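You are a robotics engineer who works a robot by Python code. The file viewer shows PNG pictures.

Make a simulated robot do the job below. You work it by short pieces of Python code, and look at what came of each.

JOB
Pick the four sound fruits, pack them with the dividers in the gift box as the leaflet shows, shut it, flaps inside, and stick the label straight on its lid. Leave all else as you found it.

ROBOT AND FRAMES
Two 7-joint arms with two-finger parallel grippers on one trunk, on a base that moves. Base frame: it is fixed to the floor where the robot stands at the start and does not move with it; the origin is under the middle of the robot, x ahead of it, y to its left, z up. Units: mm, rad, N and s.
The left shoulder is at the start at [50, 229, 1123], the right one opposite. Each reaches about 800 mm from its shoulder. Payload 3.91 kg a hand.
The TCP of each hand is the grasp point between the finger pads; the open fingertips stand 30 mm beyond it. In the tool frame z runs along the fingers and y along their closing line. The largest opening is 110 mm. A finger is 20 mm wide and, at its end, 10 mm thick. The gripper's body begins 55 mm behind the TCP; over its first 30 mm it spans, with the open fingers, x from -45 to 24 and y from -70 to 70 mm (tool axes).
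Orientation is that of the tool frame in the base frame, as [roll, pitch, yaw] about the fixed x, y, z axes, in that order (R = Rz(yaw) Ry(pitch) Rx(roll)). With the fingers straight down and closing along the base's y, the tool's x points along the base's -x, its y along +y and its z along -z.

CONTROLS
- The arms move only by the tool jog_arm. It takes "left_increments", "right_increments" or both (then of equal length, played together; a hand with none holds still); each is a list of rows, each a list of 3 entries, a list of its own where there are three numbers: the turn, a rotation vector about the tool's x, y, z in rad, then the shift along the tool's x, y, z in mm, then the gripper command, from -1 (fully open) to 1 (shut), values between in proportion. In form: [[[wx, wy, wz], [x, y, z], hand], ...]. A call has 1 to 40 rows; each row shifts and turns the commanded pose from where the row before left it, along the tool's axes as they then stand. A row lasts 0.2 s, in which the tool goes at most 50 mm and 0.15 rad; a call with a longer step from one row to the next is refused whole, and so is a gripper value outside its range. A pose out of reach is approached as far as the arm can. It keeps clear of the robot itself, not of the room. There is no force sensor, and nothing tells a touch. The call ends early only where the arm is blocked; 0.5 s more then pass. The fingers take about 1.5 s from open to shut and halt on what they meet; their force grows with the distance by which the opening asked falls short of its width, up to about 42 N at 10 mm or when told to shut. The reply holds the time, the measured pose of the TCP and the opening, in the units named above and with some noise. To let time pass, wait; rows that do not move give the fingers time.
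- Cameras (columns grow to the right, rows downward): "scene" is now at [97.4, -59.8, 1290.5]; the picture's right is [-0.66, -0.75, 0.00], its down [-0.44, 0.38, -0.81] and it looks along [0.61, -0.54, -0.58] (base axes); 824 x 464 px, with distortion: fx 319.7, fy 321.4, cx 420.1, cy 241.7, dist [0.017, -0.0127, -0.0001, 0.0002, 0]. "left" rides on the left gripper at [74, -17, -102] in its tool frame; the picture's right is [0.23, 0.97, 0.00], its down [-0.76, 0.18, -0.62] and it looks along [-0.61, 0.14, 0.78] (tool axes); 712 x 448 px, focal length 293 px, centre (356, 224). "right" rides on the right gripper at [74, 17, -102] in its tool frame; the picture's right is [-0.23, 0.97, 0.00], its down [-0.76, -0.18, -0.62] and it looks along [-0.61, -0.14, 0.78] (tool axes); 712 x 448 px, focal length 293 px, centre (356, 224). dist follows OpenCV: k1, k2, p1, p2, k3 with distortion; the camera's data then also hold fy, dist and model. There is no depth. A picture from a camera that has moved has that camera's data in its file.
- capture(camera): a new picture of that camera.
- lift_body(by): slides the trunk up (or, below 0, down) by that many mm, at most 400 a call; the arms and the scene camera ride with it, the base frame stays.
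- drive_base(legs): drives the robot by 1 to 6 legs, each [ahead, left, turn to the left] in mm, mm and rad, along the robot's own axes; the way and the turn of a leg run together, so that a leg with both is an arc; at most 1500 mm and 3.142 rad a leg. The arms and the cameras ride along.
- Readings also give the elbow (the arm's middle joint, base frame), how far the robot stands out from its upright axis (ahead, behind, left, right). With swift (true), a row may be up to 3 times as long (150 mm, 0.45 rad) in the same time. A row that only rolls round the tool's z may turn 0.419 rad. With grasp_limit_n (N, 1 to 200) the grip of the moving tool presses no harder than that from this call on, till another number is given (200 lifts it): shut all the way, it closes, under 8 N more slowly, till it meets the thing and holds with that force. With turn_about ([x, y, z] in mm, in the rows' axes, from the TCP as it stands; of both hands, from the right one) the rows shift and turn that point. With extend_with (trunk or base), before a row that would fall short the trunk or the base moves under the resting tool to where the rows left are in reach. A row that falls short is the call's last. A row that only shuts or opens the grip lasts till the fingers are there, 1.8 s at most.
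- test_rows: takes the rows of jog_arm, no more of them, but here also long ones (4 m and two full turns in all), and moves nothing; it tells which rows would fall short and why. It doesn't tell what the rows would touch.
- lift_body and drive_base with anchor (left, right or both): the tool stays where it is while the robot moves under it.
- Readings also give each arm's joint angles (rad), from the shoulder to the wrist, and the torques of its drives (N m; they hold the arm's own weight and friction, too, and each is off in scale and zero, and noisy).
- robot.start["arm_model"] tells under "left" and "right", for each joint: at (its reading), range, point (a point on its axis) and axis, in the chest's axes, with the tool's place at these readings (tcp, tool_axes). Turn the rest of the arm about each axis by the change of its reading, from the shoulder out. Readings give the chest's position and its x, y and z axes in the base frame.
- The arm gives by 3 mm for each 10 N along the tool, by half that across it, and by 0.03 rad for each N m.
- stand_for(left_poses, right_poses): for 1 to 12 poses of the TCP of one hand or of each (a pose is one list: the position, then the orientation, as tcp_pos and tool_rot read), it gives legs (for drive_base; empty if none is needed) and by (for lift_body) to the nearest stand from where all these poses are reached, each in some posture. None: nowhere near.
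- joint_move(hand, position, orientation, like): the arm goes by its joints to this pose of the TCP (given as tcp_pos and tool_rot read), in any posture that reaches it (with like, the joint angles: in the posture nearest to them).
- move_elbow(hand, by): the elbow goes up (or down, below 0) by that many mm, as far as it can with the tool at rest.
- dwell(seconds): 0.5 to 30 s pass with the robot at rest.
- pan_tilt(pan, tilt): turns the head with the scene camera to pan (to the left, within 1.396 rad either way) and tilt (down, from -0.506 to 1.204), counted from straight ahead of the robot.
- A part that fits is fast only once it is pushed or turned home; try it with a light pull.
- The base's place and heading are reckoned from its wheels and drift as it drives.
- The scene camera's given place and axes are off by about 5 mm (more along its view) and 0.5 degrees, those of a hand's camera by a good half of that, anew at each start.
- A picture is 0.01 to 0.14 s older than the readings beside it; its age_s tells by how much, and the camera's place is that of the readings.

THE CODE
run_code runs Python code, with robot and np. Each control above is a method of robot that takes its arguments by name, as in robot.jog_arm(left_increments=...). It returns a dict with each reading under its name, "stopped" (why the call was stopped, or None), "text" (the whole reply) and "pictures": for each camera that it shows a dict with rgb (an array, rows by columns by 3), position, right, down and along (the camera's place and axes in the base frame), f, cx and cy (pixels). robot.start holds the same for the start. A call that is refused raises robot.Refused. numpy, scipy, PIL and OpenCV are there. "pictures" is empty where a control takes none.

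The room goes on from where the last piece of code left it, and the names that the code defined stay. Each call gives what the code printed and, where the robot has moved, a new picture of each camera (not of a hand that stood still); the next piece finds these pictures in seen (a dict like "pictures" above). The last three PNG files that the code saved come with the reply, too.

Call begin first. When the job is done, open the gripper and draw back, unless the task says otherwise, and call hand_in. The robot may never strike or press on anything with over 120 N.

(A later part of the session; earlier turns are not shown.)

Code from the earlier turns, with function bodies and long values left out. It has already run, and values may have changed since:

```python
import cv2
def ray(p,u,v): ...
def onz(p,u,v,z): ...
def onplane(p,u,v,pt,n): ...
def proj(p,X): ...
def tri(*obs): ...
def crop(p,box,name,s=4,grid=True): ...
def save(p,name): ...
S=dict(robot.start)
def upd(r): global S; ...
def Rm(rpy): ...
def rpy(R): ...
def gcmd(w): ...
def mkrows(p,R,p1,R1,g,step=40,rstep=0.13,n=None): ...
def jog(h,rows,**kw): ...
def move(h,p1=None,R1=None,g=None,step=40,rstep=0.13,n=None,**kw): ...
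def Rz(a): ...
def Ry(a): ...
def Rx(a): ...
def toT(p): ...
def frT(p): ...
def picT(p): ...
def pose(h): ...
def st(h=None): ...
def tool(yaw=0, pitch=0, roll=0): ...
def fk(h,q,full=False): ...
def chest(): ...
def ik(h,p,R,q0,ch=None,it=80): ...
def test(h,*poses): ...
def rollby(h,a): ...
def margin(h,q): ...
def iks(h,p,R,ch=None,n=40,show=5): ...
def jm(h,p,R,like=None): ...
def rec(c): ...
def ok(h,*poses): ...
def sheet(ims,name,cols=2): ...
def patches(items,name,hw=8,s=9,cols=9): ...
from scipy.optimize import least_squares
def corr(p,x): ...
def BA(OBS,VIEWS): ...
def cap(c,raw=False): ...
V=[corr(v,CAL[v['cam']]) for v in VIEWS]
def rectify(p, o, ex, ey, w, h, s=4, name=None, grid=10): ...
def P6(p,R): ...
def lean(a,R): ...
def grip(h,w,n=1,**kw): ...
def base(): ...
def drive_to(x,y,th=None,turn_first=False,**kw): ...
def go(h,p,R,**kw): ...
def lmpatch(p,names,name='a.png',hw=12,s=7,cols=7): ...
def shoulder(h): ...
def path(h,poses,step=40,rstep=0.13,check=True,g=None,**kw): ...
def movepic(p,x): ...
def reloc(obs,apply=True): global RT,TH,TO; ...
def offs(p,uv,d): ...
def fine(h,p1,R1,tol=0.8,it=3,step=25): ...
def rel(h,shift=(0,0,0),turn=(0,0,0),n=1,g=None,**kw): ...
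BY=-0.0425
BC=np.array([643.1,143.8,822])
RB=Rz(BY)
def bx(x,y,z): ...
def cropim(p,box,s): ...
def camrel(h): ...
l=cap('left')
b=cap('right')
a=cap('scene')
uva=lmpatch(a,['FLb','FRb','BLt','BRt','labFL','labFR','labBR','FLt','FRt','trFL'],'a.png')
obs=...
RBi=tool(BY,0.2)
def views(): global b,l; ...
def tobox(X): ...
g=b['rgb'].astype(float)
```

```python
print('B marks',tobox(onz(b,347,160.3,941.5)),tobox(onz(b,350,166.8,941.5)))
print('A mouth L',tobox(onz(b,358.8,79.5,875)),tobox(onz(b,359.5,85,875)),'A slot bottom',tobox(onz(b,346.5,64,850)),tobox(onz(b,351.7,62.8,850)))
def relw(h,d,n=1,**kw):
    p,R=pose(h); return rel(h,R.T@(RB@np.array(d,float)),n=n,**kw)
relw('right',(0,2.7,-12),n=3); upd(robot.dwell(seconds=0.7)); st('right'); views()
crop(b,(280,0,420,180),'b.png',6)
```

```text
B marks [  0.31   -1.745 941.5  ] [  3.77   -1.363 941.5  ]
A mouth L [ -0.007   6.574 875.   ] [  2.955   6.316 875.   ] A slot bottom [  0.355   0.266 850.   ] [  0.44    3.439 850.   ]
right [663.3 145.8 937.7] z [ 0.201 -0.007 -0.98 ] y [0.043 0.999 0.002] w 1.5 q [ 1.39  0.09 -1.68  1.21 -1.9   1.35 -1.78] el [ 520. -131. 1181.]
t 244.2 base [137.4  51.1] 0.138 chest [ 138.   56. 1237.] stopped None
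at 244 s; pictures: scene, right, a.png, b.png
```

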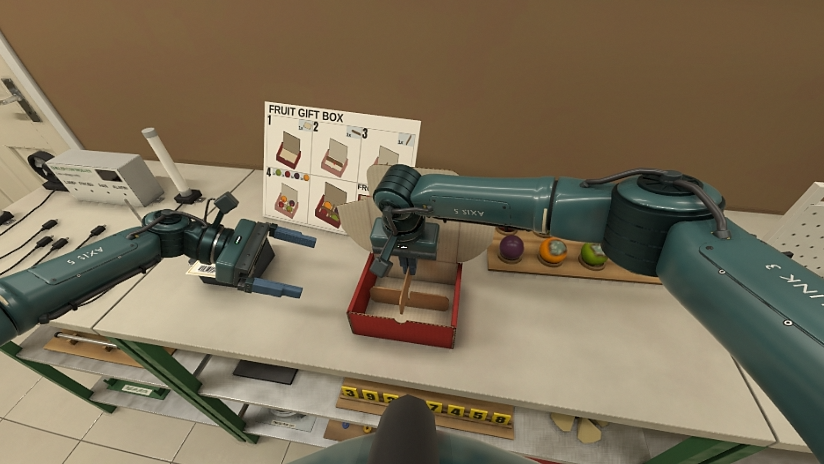

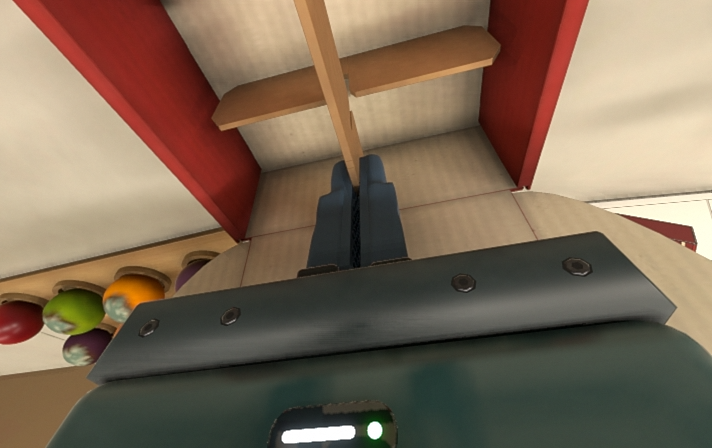

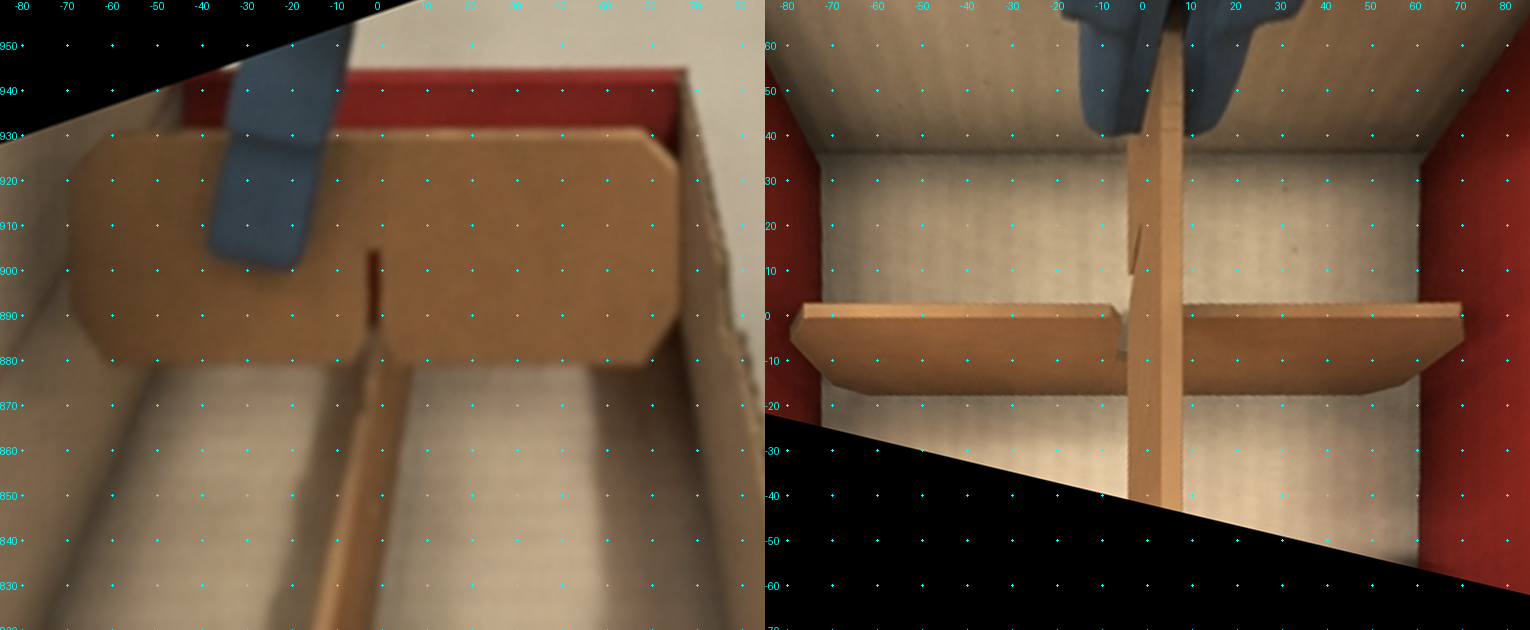

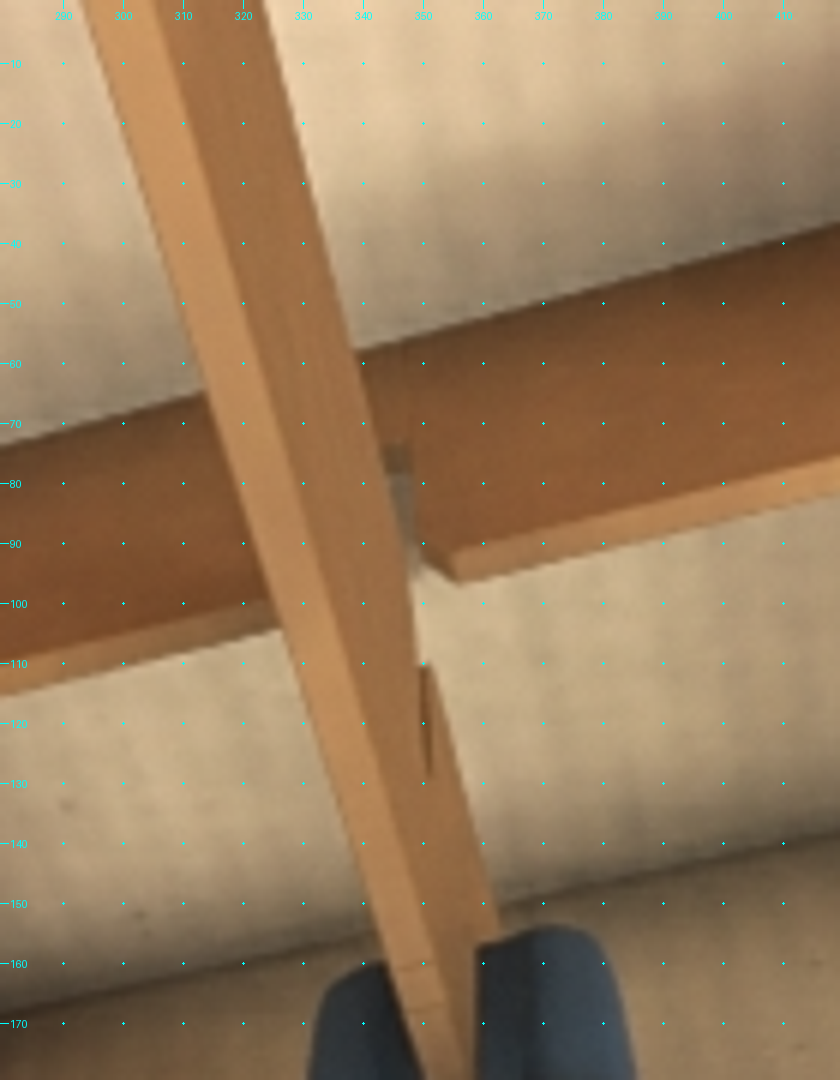

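```python
def pics():
    global l,b
    l=cap('left'); b=cap('right')
    return [rectify(l,np.r_[BC[:2],0],-RB[:,0],[0,0,1],(-80,80),(830,930),4.2)[:420,:672],cropim(b,(240,30,464,170),3)]
ims=[]
for d in (14,12,8):
    relw('right',(0,0,-d),n=4); upd(robot.dwell(seconds=0.5)); print(tobox(pose('right')[0]),S['right_joint torques']); ims+=pics()
sheet(ims,'a.png')
```

```text
[ 19.178   2.527 925.   ] [15.22, -0.47, 6.19, 1.01, -0.19, 0.01, 0.06]
[ 18.23    2.486 911.9  ] [15.33, -0.46, 6.31, 1.01, -0.13, 0.07, 0.02]
[ 19.467   3.173 903.9  ] [15.15, -0.46, 6.25, 1.04, -0.14, 0.05, 0.03]
at 249 s; pictures: scene, right, a.png
```

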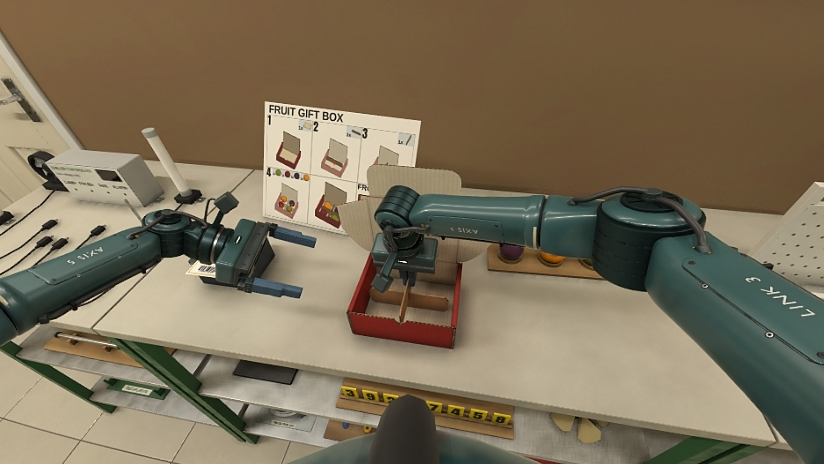

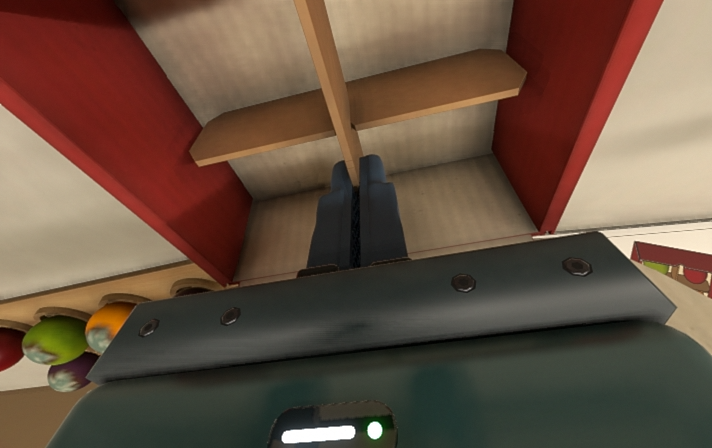

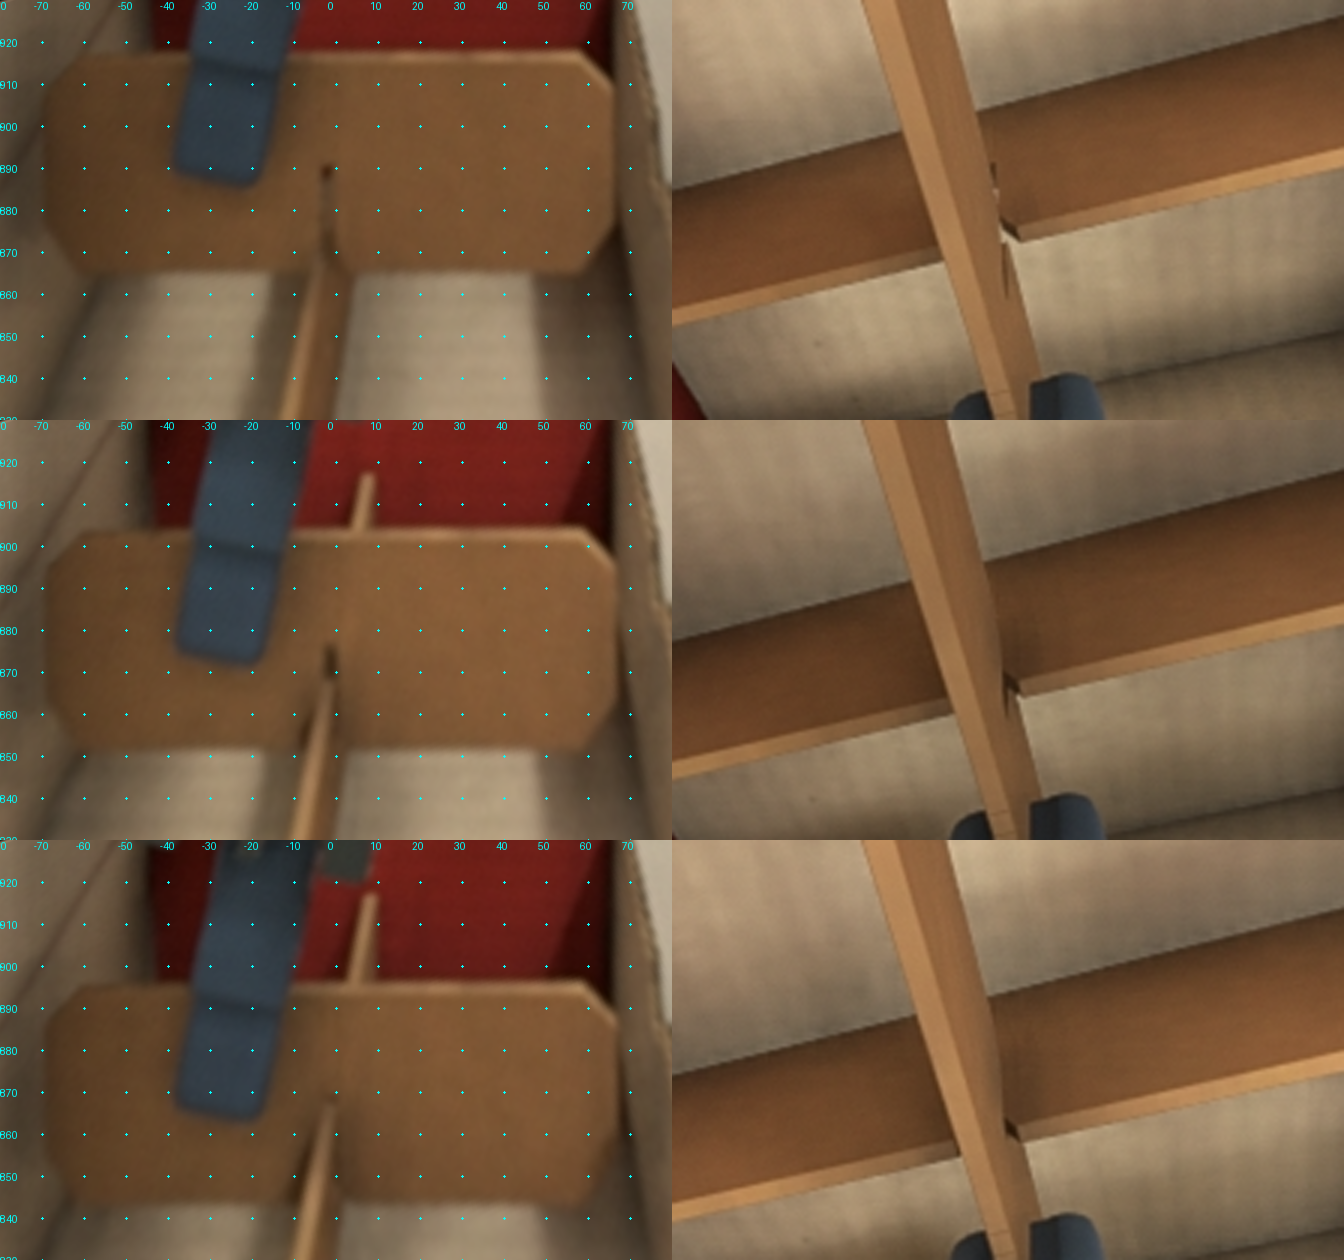

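```python
ims=[]
for d in (8,7,3,2,1.5):
    relw('right',(0,0,-d),n=3); upd(robot.dwell(seconds=0.5)); print(tobox(pose('right')[0]),S['right_joint torques']); ims+=pics()
    if S['right_joint torques'][0]<12.5: break
sheet(ims[-6:],'a.png')
```

```text
[ 20.036   3.925 895.8  ] [14.95, -0.19, 6.12, 1.13, -0.14, 0.06, 0.04]
[ 20.151   4.183 889.9  ] [14.74, -0.32, 5.93, 1.02, -0.16, 0.03, 0.04]
[ 19.953   2.181 885.8  ] [15.11, -0.81, 5.94, 1.16, -0.15, 0.05, 0.02]
[ 19.637   2.167 884.4  ] [14.97, -0.71, 5.77, 1.07, -0.17, 0.06, 0.01]
[ 18.302   2.3   882.8  ] [15.07, -1.08, 5.95, 1.04, -0.11, 0.04, 0.02]
at 256 s; pictures: scene, right, a.png
```

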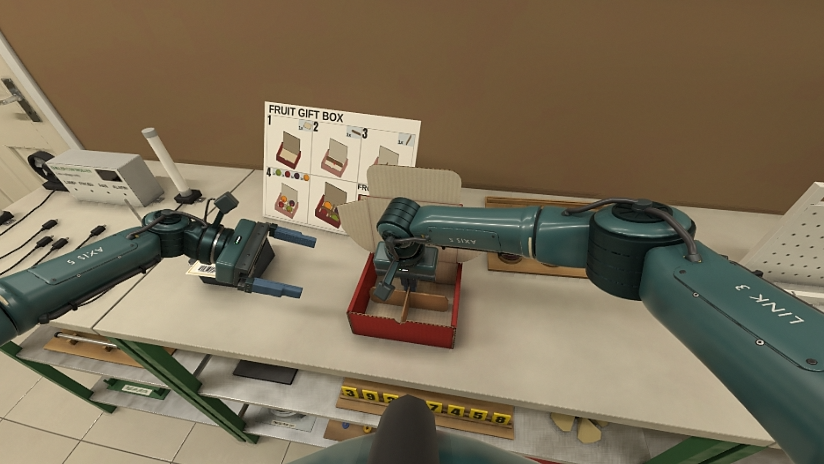

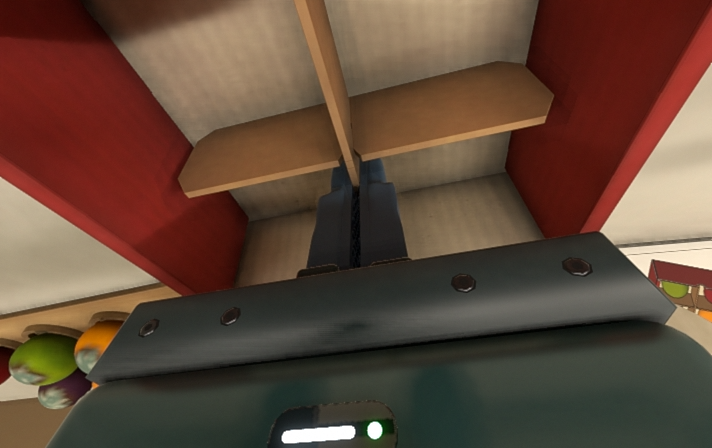

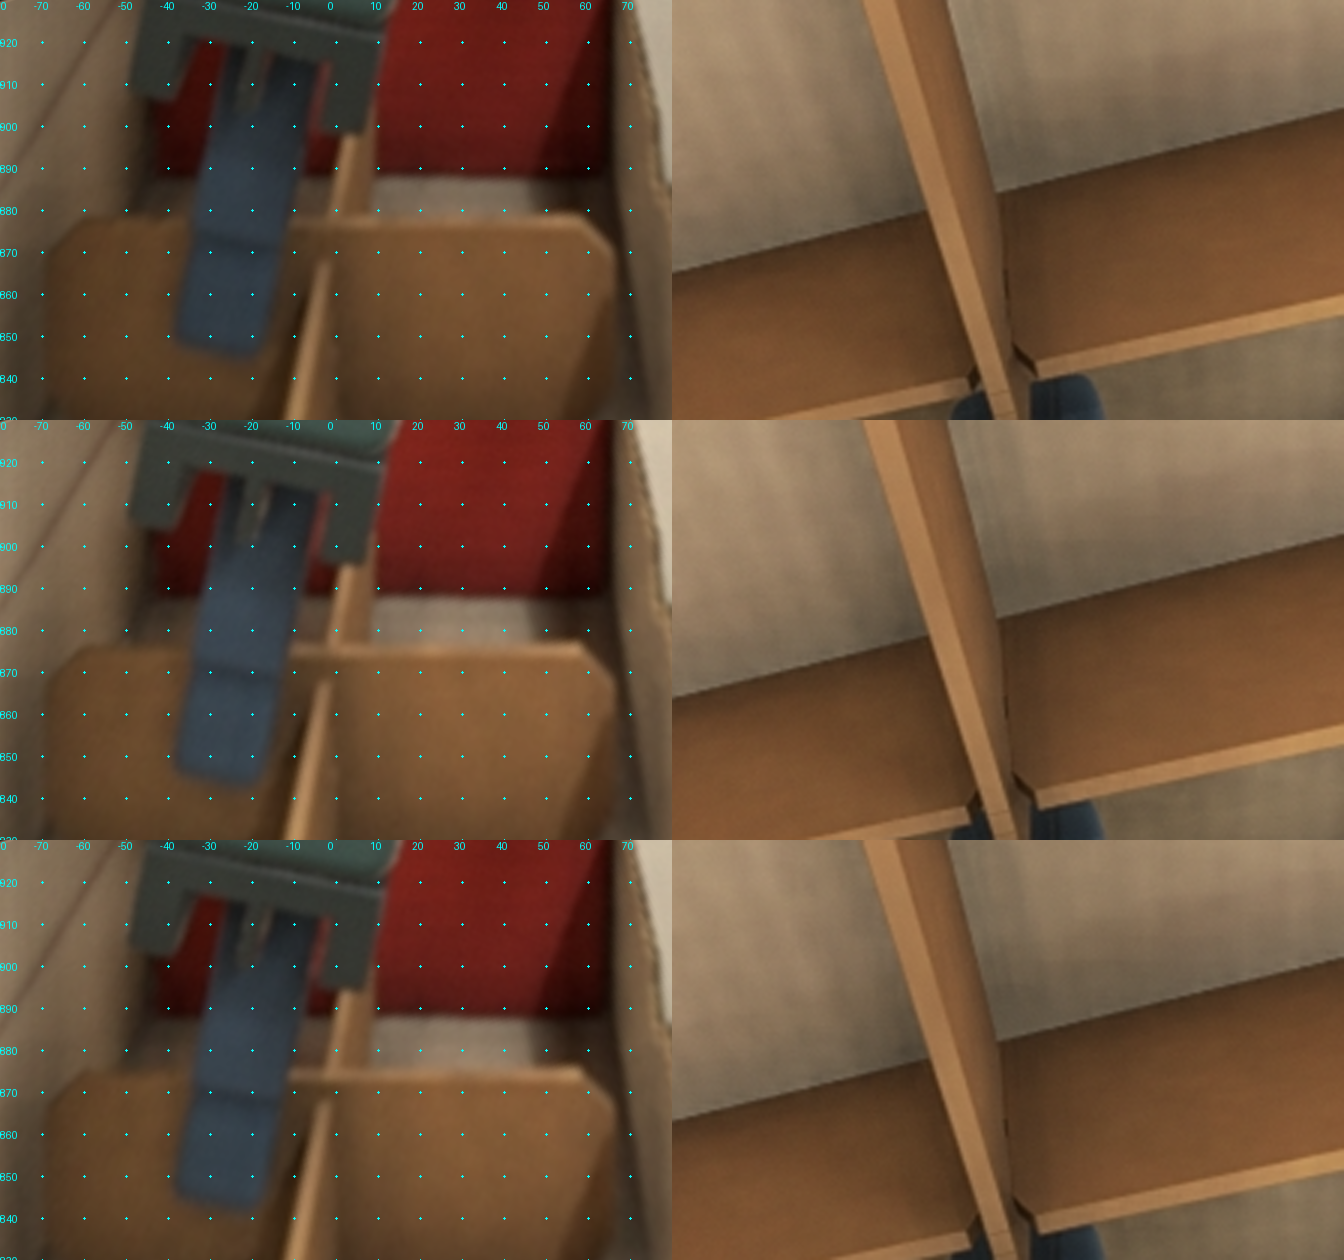

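```python
relw('right',(0.5,-2,0),n=2)
ims=[]
for d in (1.5,1.5,1.5,1.5):
    relw('right',(0,0,-d),n=2); upd(robot.dwell(seconds=0.5)); print(tobox(pose('right')[0]),S['right_joint torques']); ims+=pics()
    if S['right_joint torques'][0]<12.8: break
sheet(ims[-4:],'a.png')
```

```text
[ 18.939   1.472 880.8  ] [14.95, -0.36, 5.94, 1.04, -0.14, 0.07, 0.04]
[ 19.103   1.321 880.6  ] [13.8, -0.97, 5.34, 1.1, 0.02, 0.06, 0.01]
[ 19.068   1.415 880.6  ] [12.76, -0.94, 4.83, 0.95, 0.05, -0.06, 0.03]
at 260 s; pictures: scene, a.png
```

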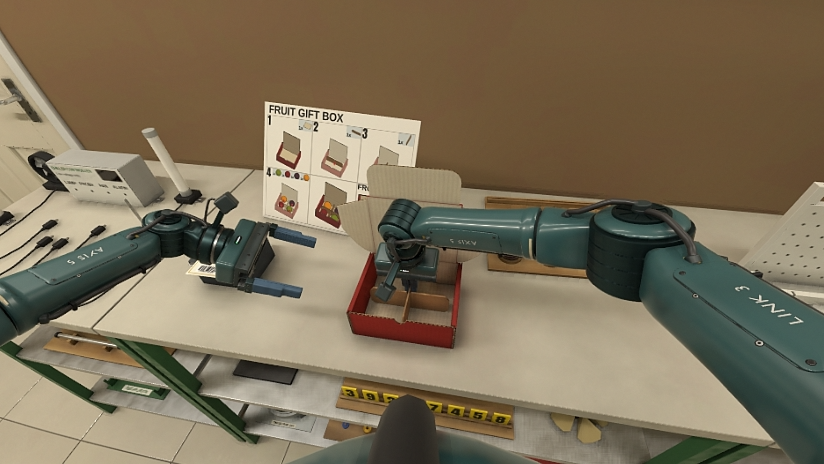

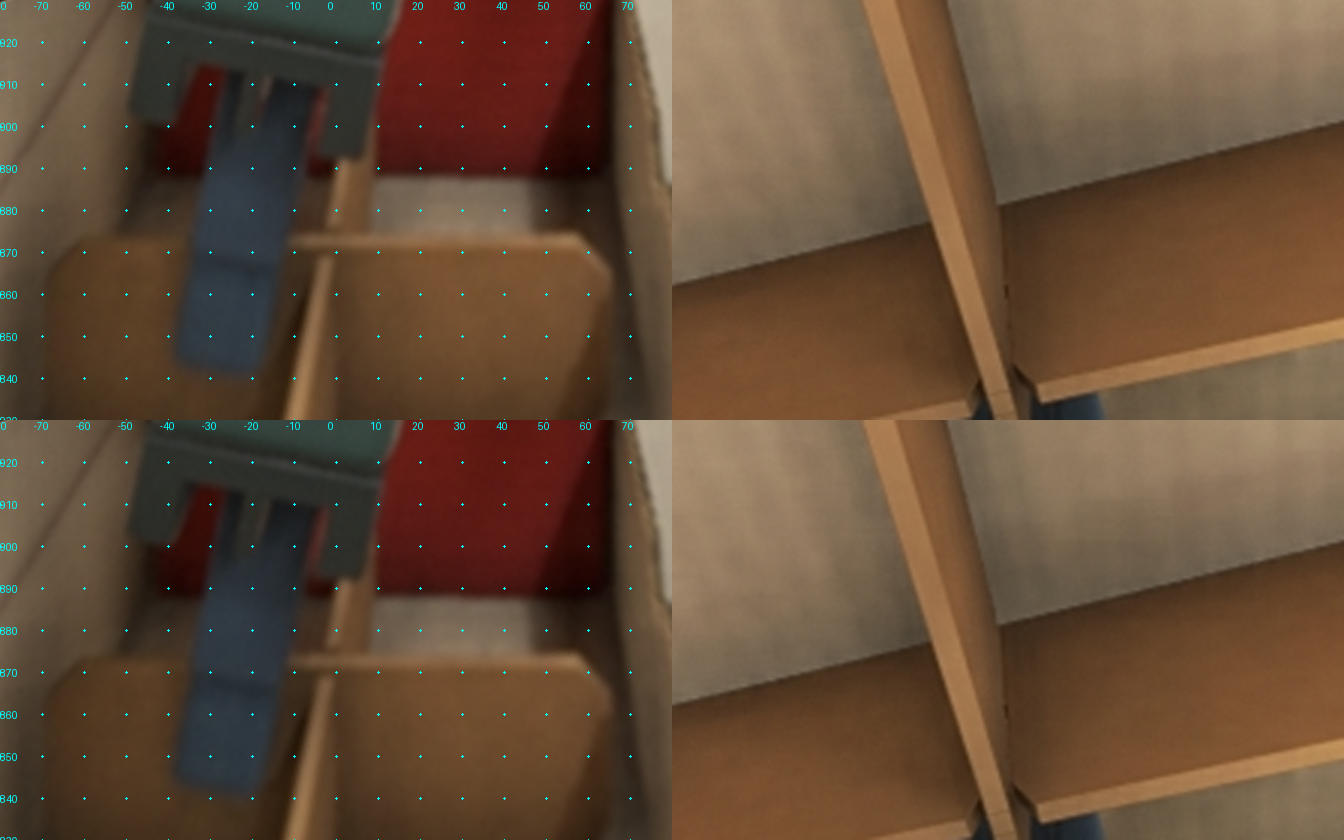

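```python
relw('right',(0,0,1.5)); grip('right',8); grip('right',22)
relw('right',(0,0,40),n=4); go('right',bx(0,0,1000),RBi); upd(robot.dwell(seconds=0.5))
l=cap('left'); b=cap('right')
go('left',[520,450,1100],tool(-0.8,0.8,np.pi))
sheet([rectify(v,np.r_[BC[:2],874],-RB[:,1],RB[:,0],(-115,115),(-90,90),3) for v in (l,b)],'a.png',2); st()
```

```text
left [ 518.9  452.4 1101.4] z [ 0.498 -0.517 -0.696] y [-0.717 -0.697  0.005] w 109.8 q [ 1.2   1.6  -1.22  1.96 -1.05  0.9  -0.76] el [ 126.  597. 1239.]
right [644.7 143.2 997.4] z [ 0.199 -0.008 -0.98 ] y [0.043 0.999 0.001] w 22.3 q [ 1.49  0.13 -1.63  1.37 -1.84  1.45 -1.7 ] el [ 527. -142. 1210.]
t 266.1 base [137.4  51.1] 0.136 chest [ 138.   57. 1237.] stopped None
at 266 s; pictures: scene, right, left, a.png
```

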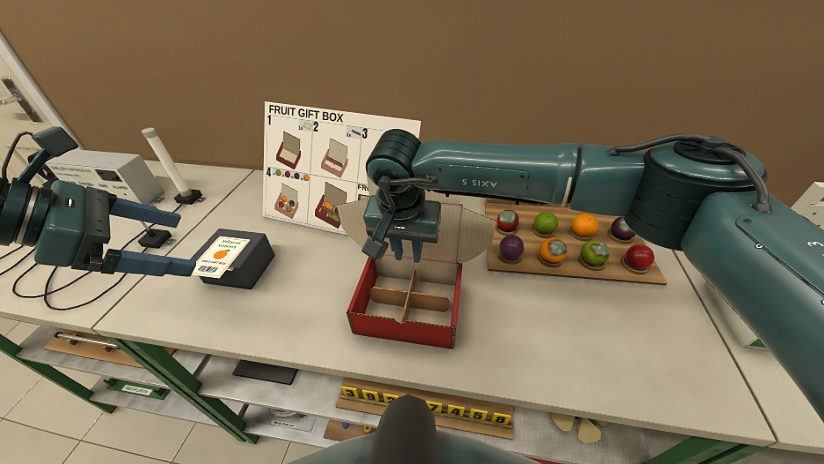

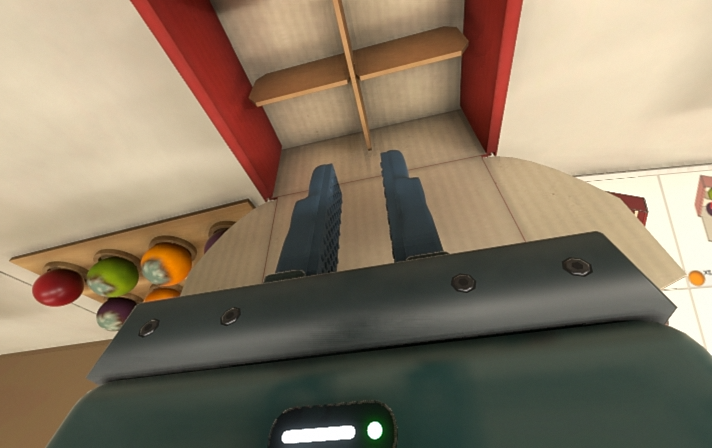

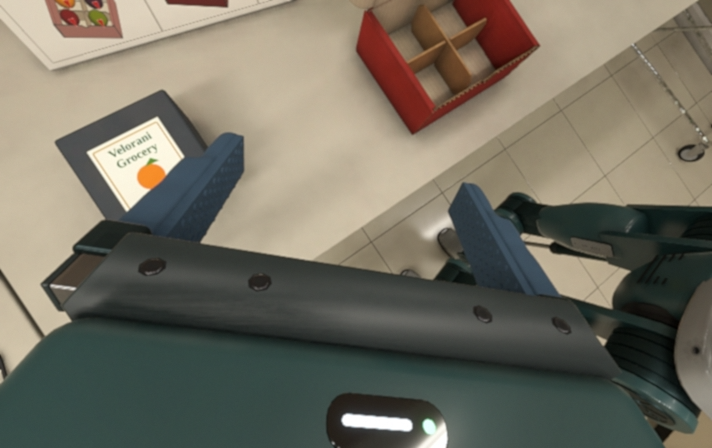

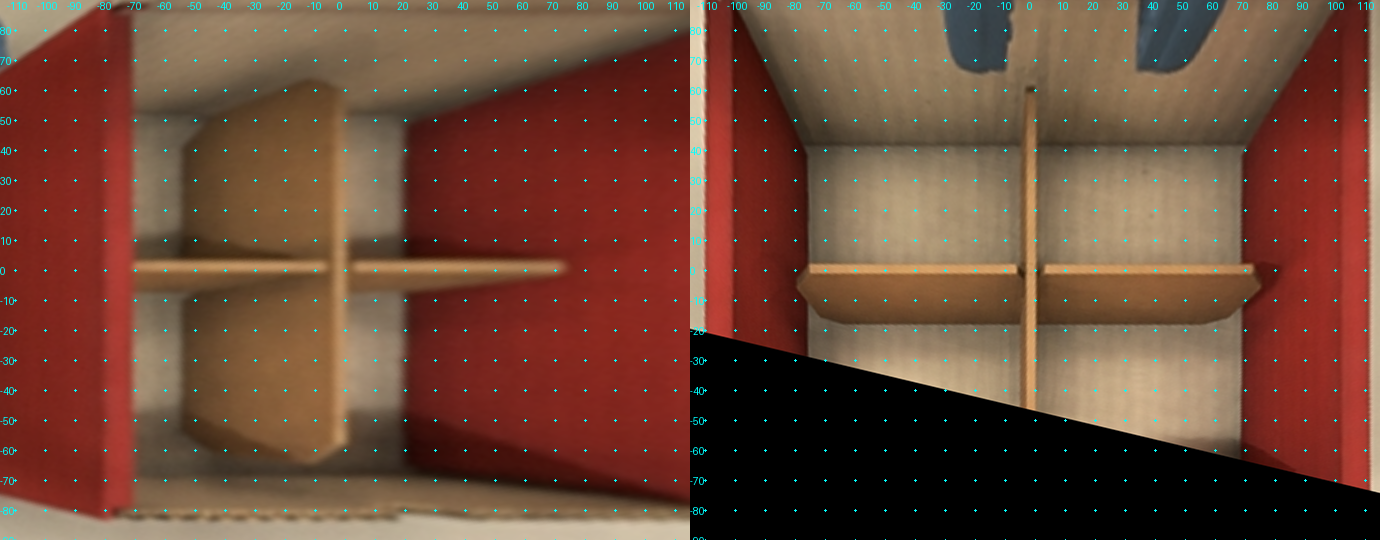

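```python
go('right',[570,40,1100],tool(-0.3,0.25))
go('left',[400,450,1150],tool(-0.2,0.5,np.pi))
drive_to(135,-150)
go('right',[600,-200,1100],tool(0,0.25))
drive_to(base()[0],base()[1],0.85,turn_first=True,anchor='right')
r=upd(robot.pan_tilt(pan=-0.55,tilt=0.72))
r=upd(robot.lift_body(by=-50))
go('right',[780,-250,1030],tool(0,0.4)); upd(robot.dwell(seconds=0.5)); st()
a=cap('scene'); b=cap('right')
uva=lmpatch(a,['FLb','FRb','BRb','labFL','labFR','labBR','FLt','FRt'],'a.png')
uvb=lmpatch(b,['od','ld','trFR','trFL'],'b.png',hw=25,s=5)
```

```text
drive [[-29.84, -198.923, 0.0]] -> [ 133.75  -141.168    0.14 ] dt 2.5 None
move err right [ 0.882 -3.004  0.7  ] 0.003
drive [[0.0, 0.0, 0.71]] -> [ 135.302 -146.448    0.819] dt 6.0 None
left [  87.2  328.2 1099.1] z [ 0.421  0.223 -0.879] y [ 0.465 -0.885 -0.002] w 109.8 q [ 1.31  1.92 -1.01  2.43 -1.38  1.22  0.23] el [-272.  190. 1219.]
right [ 780.4 -250.2 1030. ] z [ 0.388 -0.002 -0.922] y [ 0.002  1.    -0.001] w 22.3 q [ 1.54  1.74 -1.48  1.96 -1.89  1.42 -2.08] el [ 543. -498. 1189.]
t 283.5 base [ 135.3 -146.4] 0.819 chest [ 135. -144. 1186.] stopped None
at 283 s; pictures: scene, right, left, a.png, b.png
```

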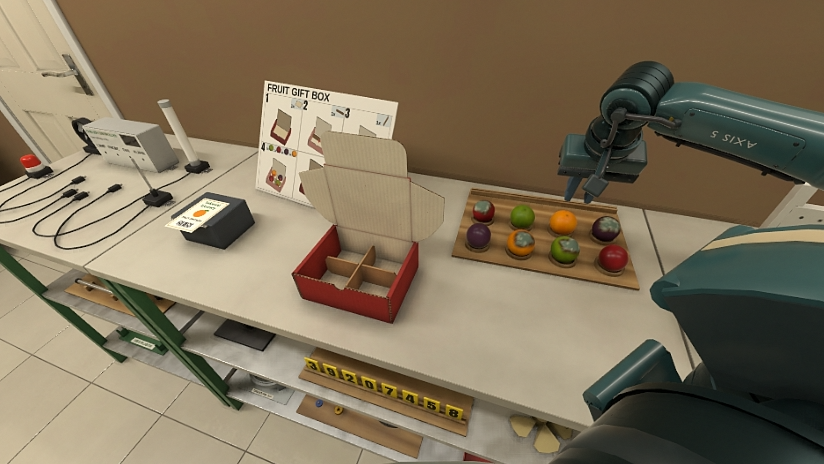

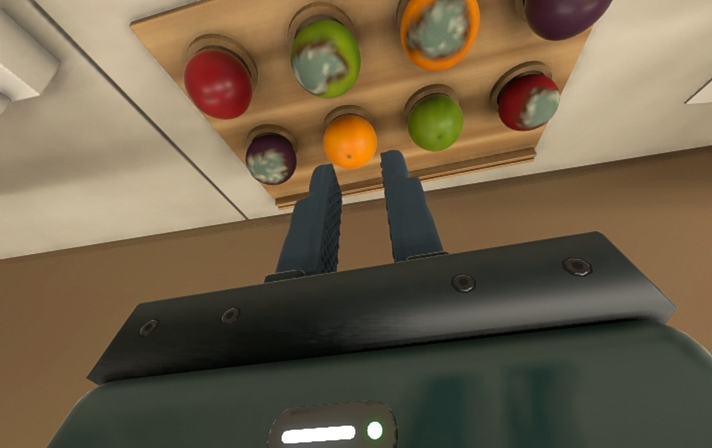

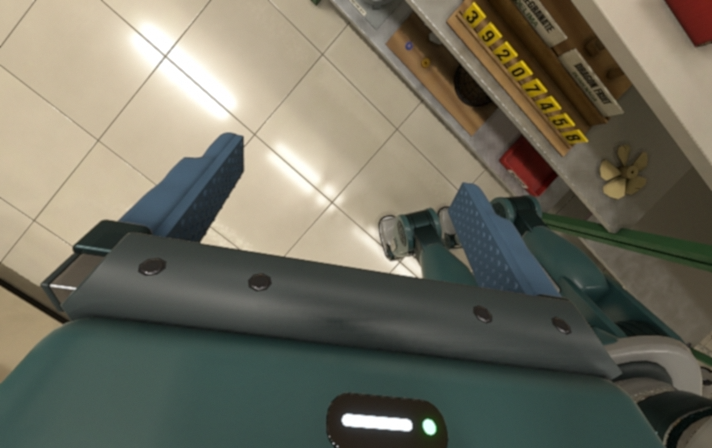

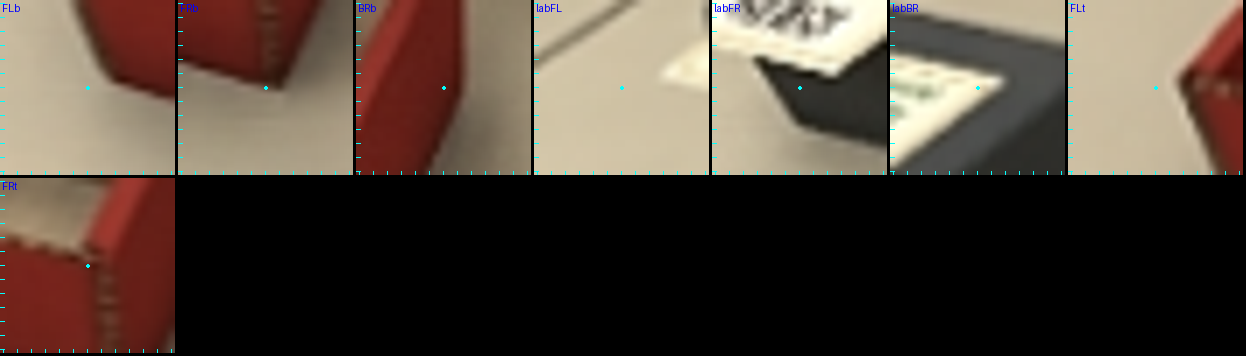

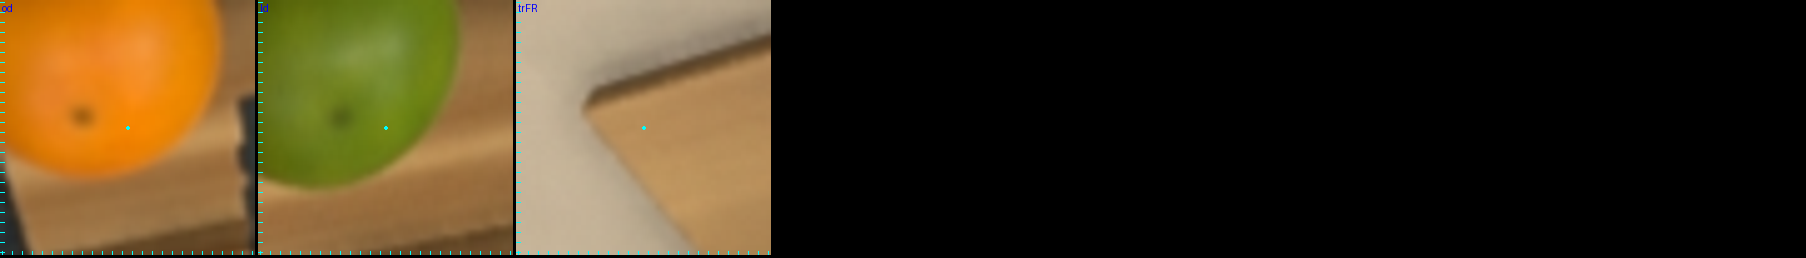

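```python
obs=offs(a,uva,dict(FLb=(3.6,-1.2),FRb=(2.2,.4),BRb=(2.6,0),labFL=(5.2,-1.2),labFR=(5.2,-1.4),labBR=(4.2,-1),FLt=(3.2,-1),FRt=(2.3,-.8)))+offs(b,uvb,dict(od=(-9.1,-2.2),ld=(-8.9,-2.1),trFR=(-12,-4.5)))
x=reloc(obs); print(base()); b=movepic(b,x)
def fmask(p,kind):
    hsv=cv2.cvtColor(p['rgb'],cv2.COLOR_RGB2HSV).astype(int); H,Sa,Va=hsv[...,0],hsv[...,1],hsv[...,2]
    r,g,bb=[p['rgb'][...,i].astype(int) for i in range(3)]
    if kind=='lime': return (H>26)&(H<50)&(Sa>110)
    if kind=='orange': return (H>8)&(H<24)&(Sa>195)&(Va>110)
    if kind=='red': return ((H<5)|(H>170))&(Sa>130)
    if kind=='plum': return (bb>=g-2)&(r>g+5)
def outline(p,kind,c):
    m=fmask(p,kind).astype(np.uint8); m=cv2.morphologyEx(m,cv2.MORPH_OPEN,np.ones((3,3),np.uint8))
    cs,_=cv2.findContours(m,cv2.RETR_EXTERNAL,cv2.CHAIN_APPROX_NONE); uv=proj(p,c)
    for k in cs:
        if cv2.pointPolygonTest(cv2.convexHull(k),(float(uv[0]),float(uv[1])),False)>0 and len(k)>40: return k[:,0,:].astype(float)
def fitfruit(kind,c0,views,r0=None):
    D=[]
    for p in views:
        k=outline(p,kind,c0)
        if k is None: continue
        k=k[::3]; D.append((p['position'],np.array([ray(p,u,v)[1] for u,v in k])))
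    def res(x): return np.concatenate([np.linalg.norm(np.cross(x[:3]-o,d),axis=1)-x[3] for o,d in D]+([[30*(x[3]-r0)]] if r0 else []))
    s=least_squares(res,np.r_[c0,27],loss='cauchy',f_scale=0.7); return s.x,len(D),np.median(np.abs(s.fun))
FR={}
for k,c0 in dict(lime=(916,-169,855),red=(819,-359,855),plum=(819,-74,855),orange=(916,-264,855)).items():
    x,n,e=fitfruit(k,np.array(c0,float),[V[i] for i in (7,8,9,10,11,12,16)]+[b]); FR[k]=x; print(k,x.round(1),n,round(e,2))
RF=tool(0,0.28)
for k in FR: print(k,ok('right',(FR[k][:3]-90*RF[:,2],RF),(FR[k][:3]-21*RF[:,2],RF)))
```

```text
drift [ 0.048 -3.087  0.013] res [-0.5  0.2 -0.  -0.1  0.1  0.2 -0.2 -0.3 -0.5 -0.1 -0.  -0.1 -0.1  0.1  0.   0.5  0.6  1.7  0.5  2.4 -1.  -0.1]
[ 137.223 -147.782    0.832]
lime [ 919.6 -168.1  854.5   28.2] 7 0.44
red [ 819.1 -359.5  856.4   25. ] 5 0.64
plum [818.  -74.  859.2  25.9] 5 0.89
orange [ 920.4 -263.2  854.1   29.2] 6 0.52
lime True
red True
plum True
orange True
at 283 s; pictures: scene
```

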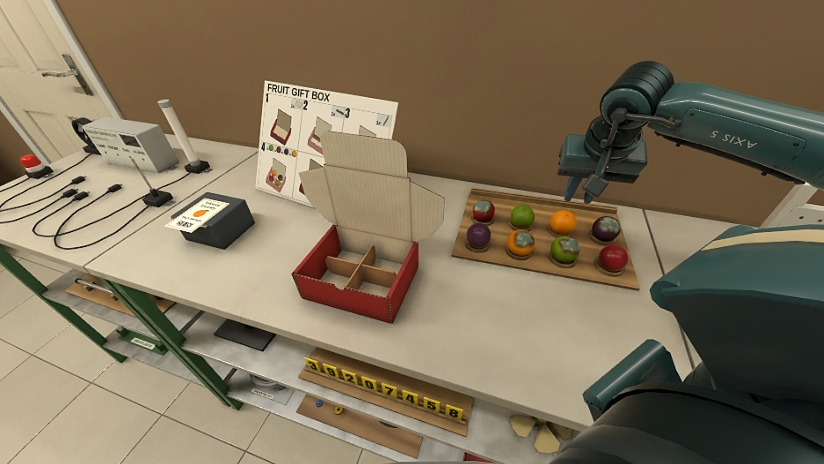

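```python
def hover(k):
    c=FR[k][:3]; grip('right',2*FR[k][3]+20)
    go('right',c-85*RF[:,2],RF); upd(robot.dwell(seconds=0.5)); b=cap('right')
    x,n,e=fitfruit(k,c,[b],FR[k][3]); o,d=b['position'],x[:3]-b['position']; c2=o+d*(c[2]-o[2])/d[2]
    print(k,'seen',x.round(1),c2.round(1),e); return c2
def pick(k,c):
    go('right',c-20*RF[:,2],RF,step=18); upd(robot.dwell(seconds=0.5)); b0=cap('right')
    jog('right',[[[0,0,0],[0,0,0],1.0]],grasp_limit_n=7); upd(robot.dwell(seconds=1.0)); st('right')
    p,R=pose('right'); print('fruit in tool',R.T@(c-p)); b1=cap('right')
    sheet([b0['rgb'],b1['rgb']],'a.png')
c=hover('lime'); assert np.linalg.norm(c-FR['lime'][:3])<5
pick('lime',(c+FR['lime'][:3])/2)
```

```text
lime seen [ 918.3 -169.   855.6   28.2] [ 919.1 -169.1  854.5] 0.22048229935747443
right [ 914.5 -168.9  874.1] z [ 0.277  0.006 -0.961] y [0.002 1.    0.006] w 56.7 q [ 1.3   1.16 -1.62  1.06 -1.73  1.05 -2.32] el [ 635. -345. 1149.]
t 290.8 base [ 137.2 -147.8] 0.832 chest [ 136. -144. 1187.] stopped None
fruit in tool [ 0.786  0.206 20.138]
at 291 s; pictures: scene, right, a.png
```

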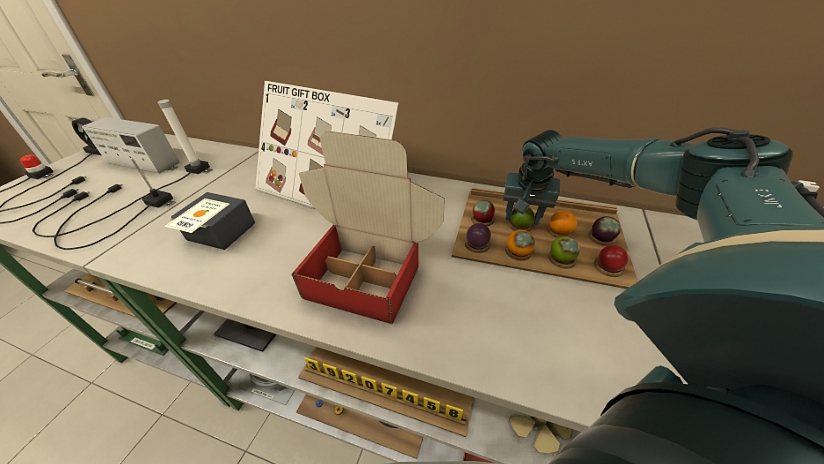

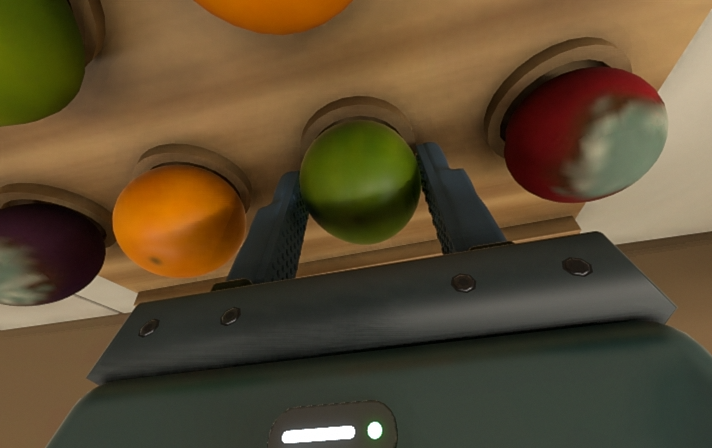

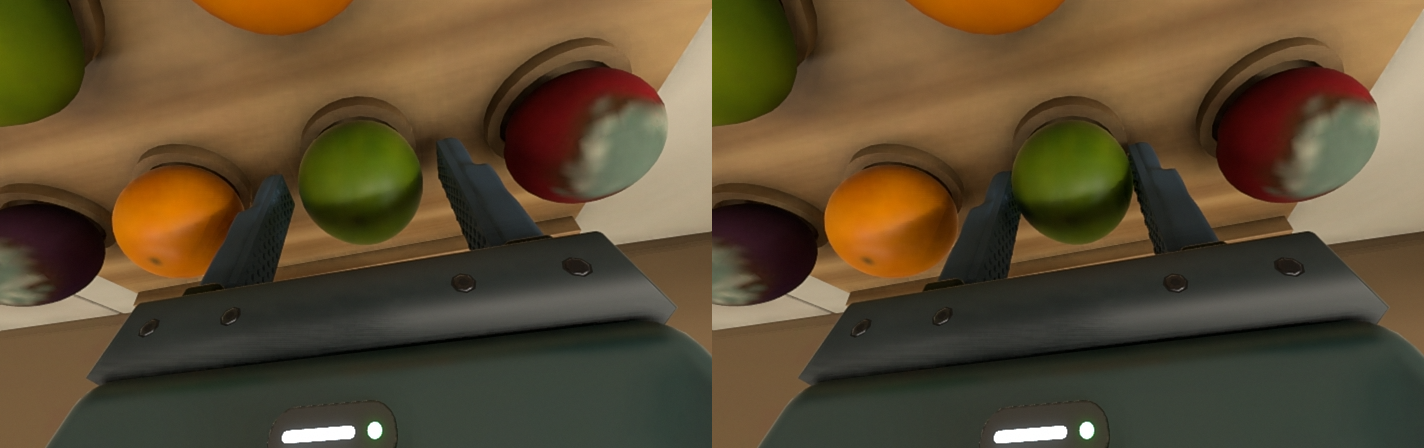

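```python
RP=tool(BY,0.28)
def carry(k,cell):
    p,R=pose('right'); rel('right',R.T@np.array([0,0,25.]),n=3)
    w=S['right_grip_width']; print('w',w); assert w>2*FR[k][3]-6
    pts=[(np.r_[p[0]-15,p[1],965],RF),([660,min(p[1],-150),975],RF),([590,-60,985],RP),(bx(min(cell[0],0),cell[1],985),RP),(bx(cell[0],cell[1],940)-20*RP[:,2],RP)]
    path('right',pts,step=30); upd(robot.dwell(seconds=0.5)); st('right')
    look(k)
def look(k):
    global b,a
    b=cap('right'); a=cap('scene'); p,R=pose('right')
    x,n,e=fitfruit(k,p+20*R[:,2],[b],FR[k][3]); print('fruit in tool',(R.T@(x[:3]-p)).round(1),'box',tobox(x[:3]).round(1),'tcp',tobox(p).round(1))
    sheet([rectify(v,np.r_[BC[:2],874],-RB[:,1],RB[:,0],(-115,115),(-90,90),3) for v in (b,a)],'a.png',2)
carry('lime',(-35,-42))
```

```text
w 56.7
right [600.9 104.8 959.9] z [ 0.274 -0.015 -0.962] y [ 0.041  0.999 -0.004] w 56.7 q [ 1.48  0.63 -1.59  1.73 -1.91  1.63 -1.16] el [ 641. -180. 1160.]
t 297.5 base [ 137.2 -147.8] 0.832 chest [ 136. -144. 1187.] stopped None
fruit in tool [ 1.5  0.3 19.4] box [-36.7 -40.6 940.9] tcp [-40.5 -40.8 959.9]
at 297 s; pictures: scene, right, a.png
```

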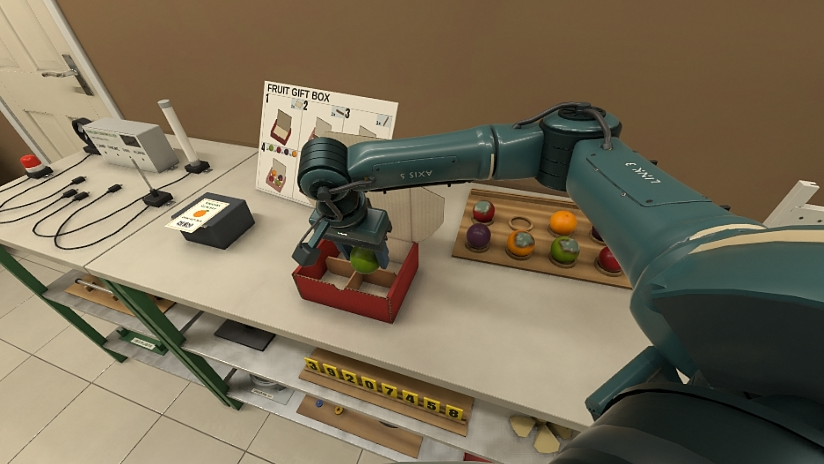

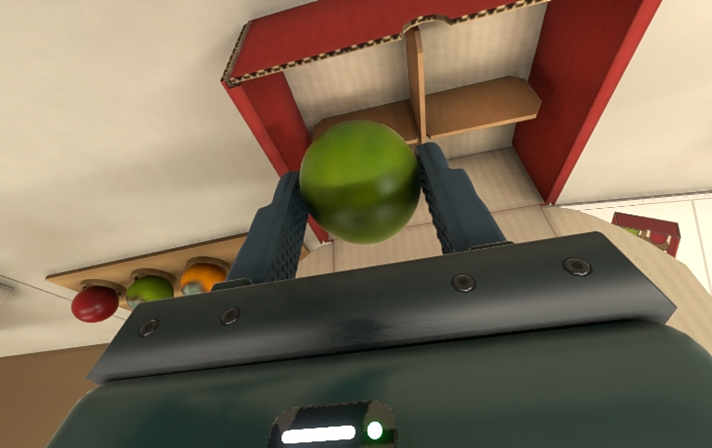

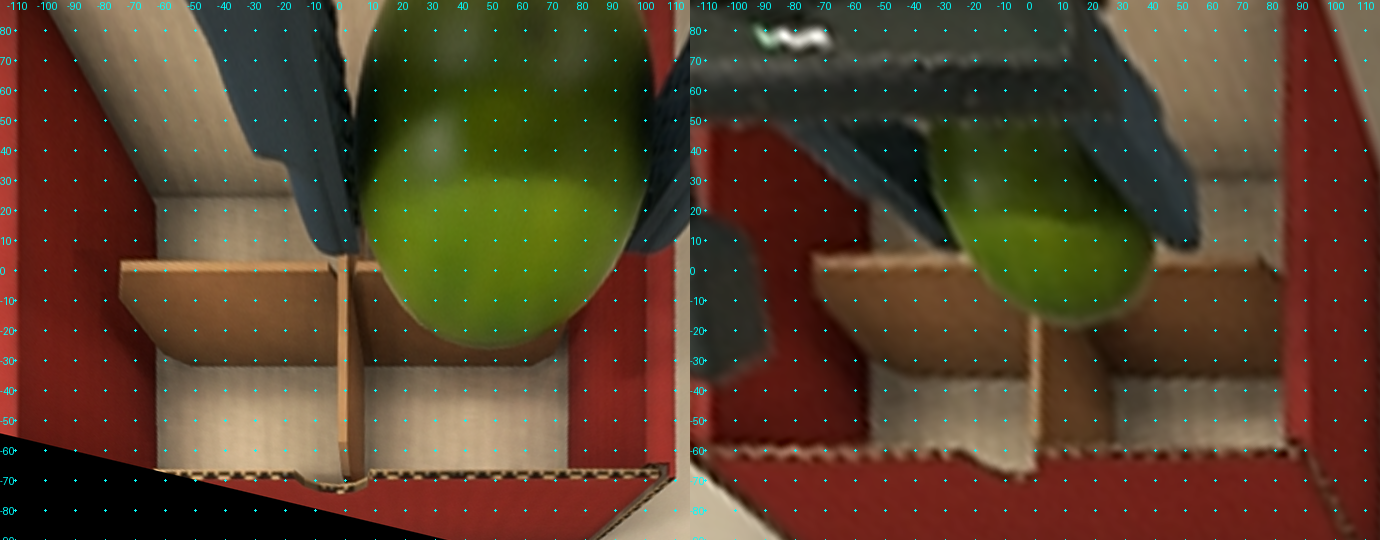

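```python
p,R=pose('right')
_=rectify(b,p+10*R[:,0],R[:,1],R[:,2],(-70,70),(-50,40),8,'a.png',grid=5)
```

```text
at 297 s; pictures: a.png
```

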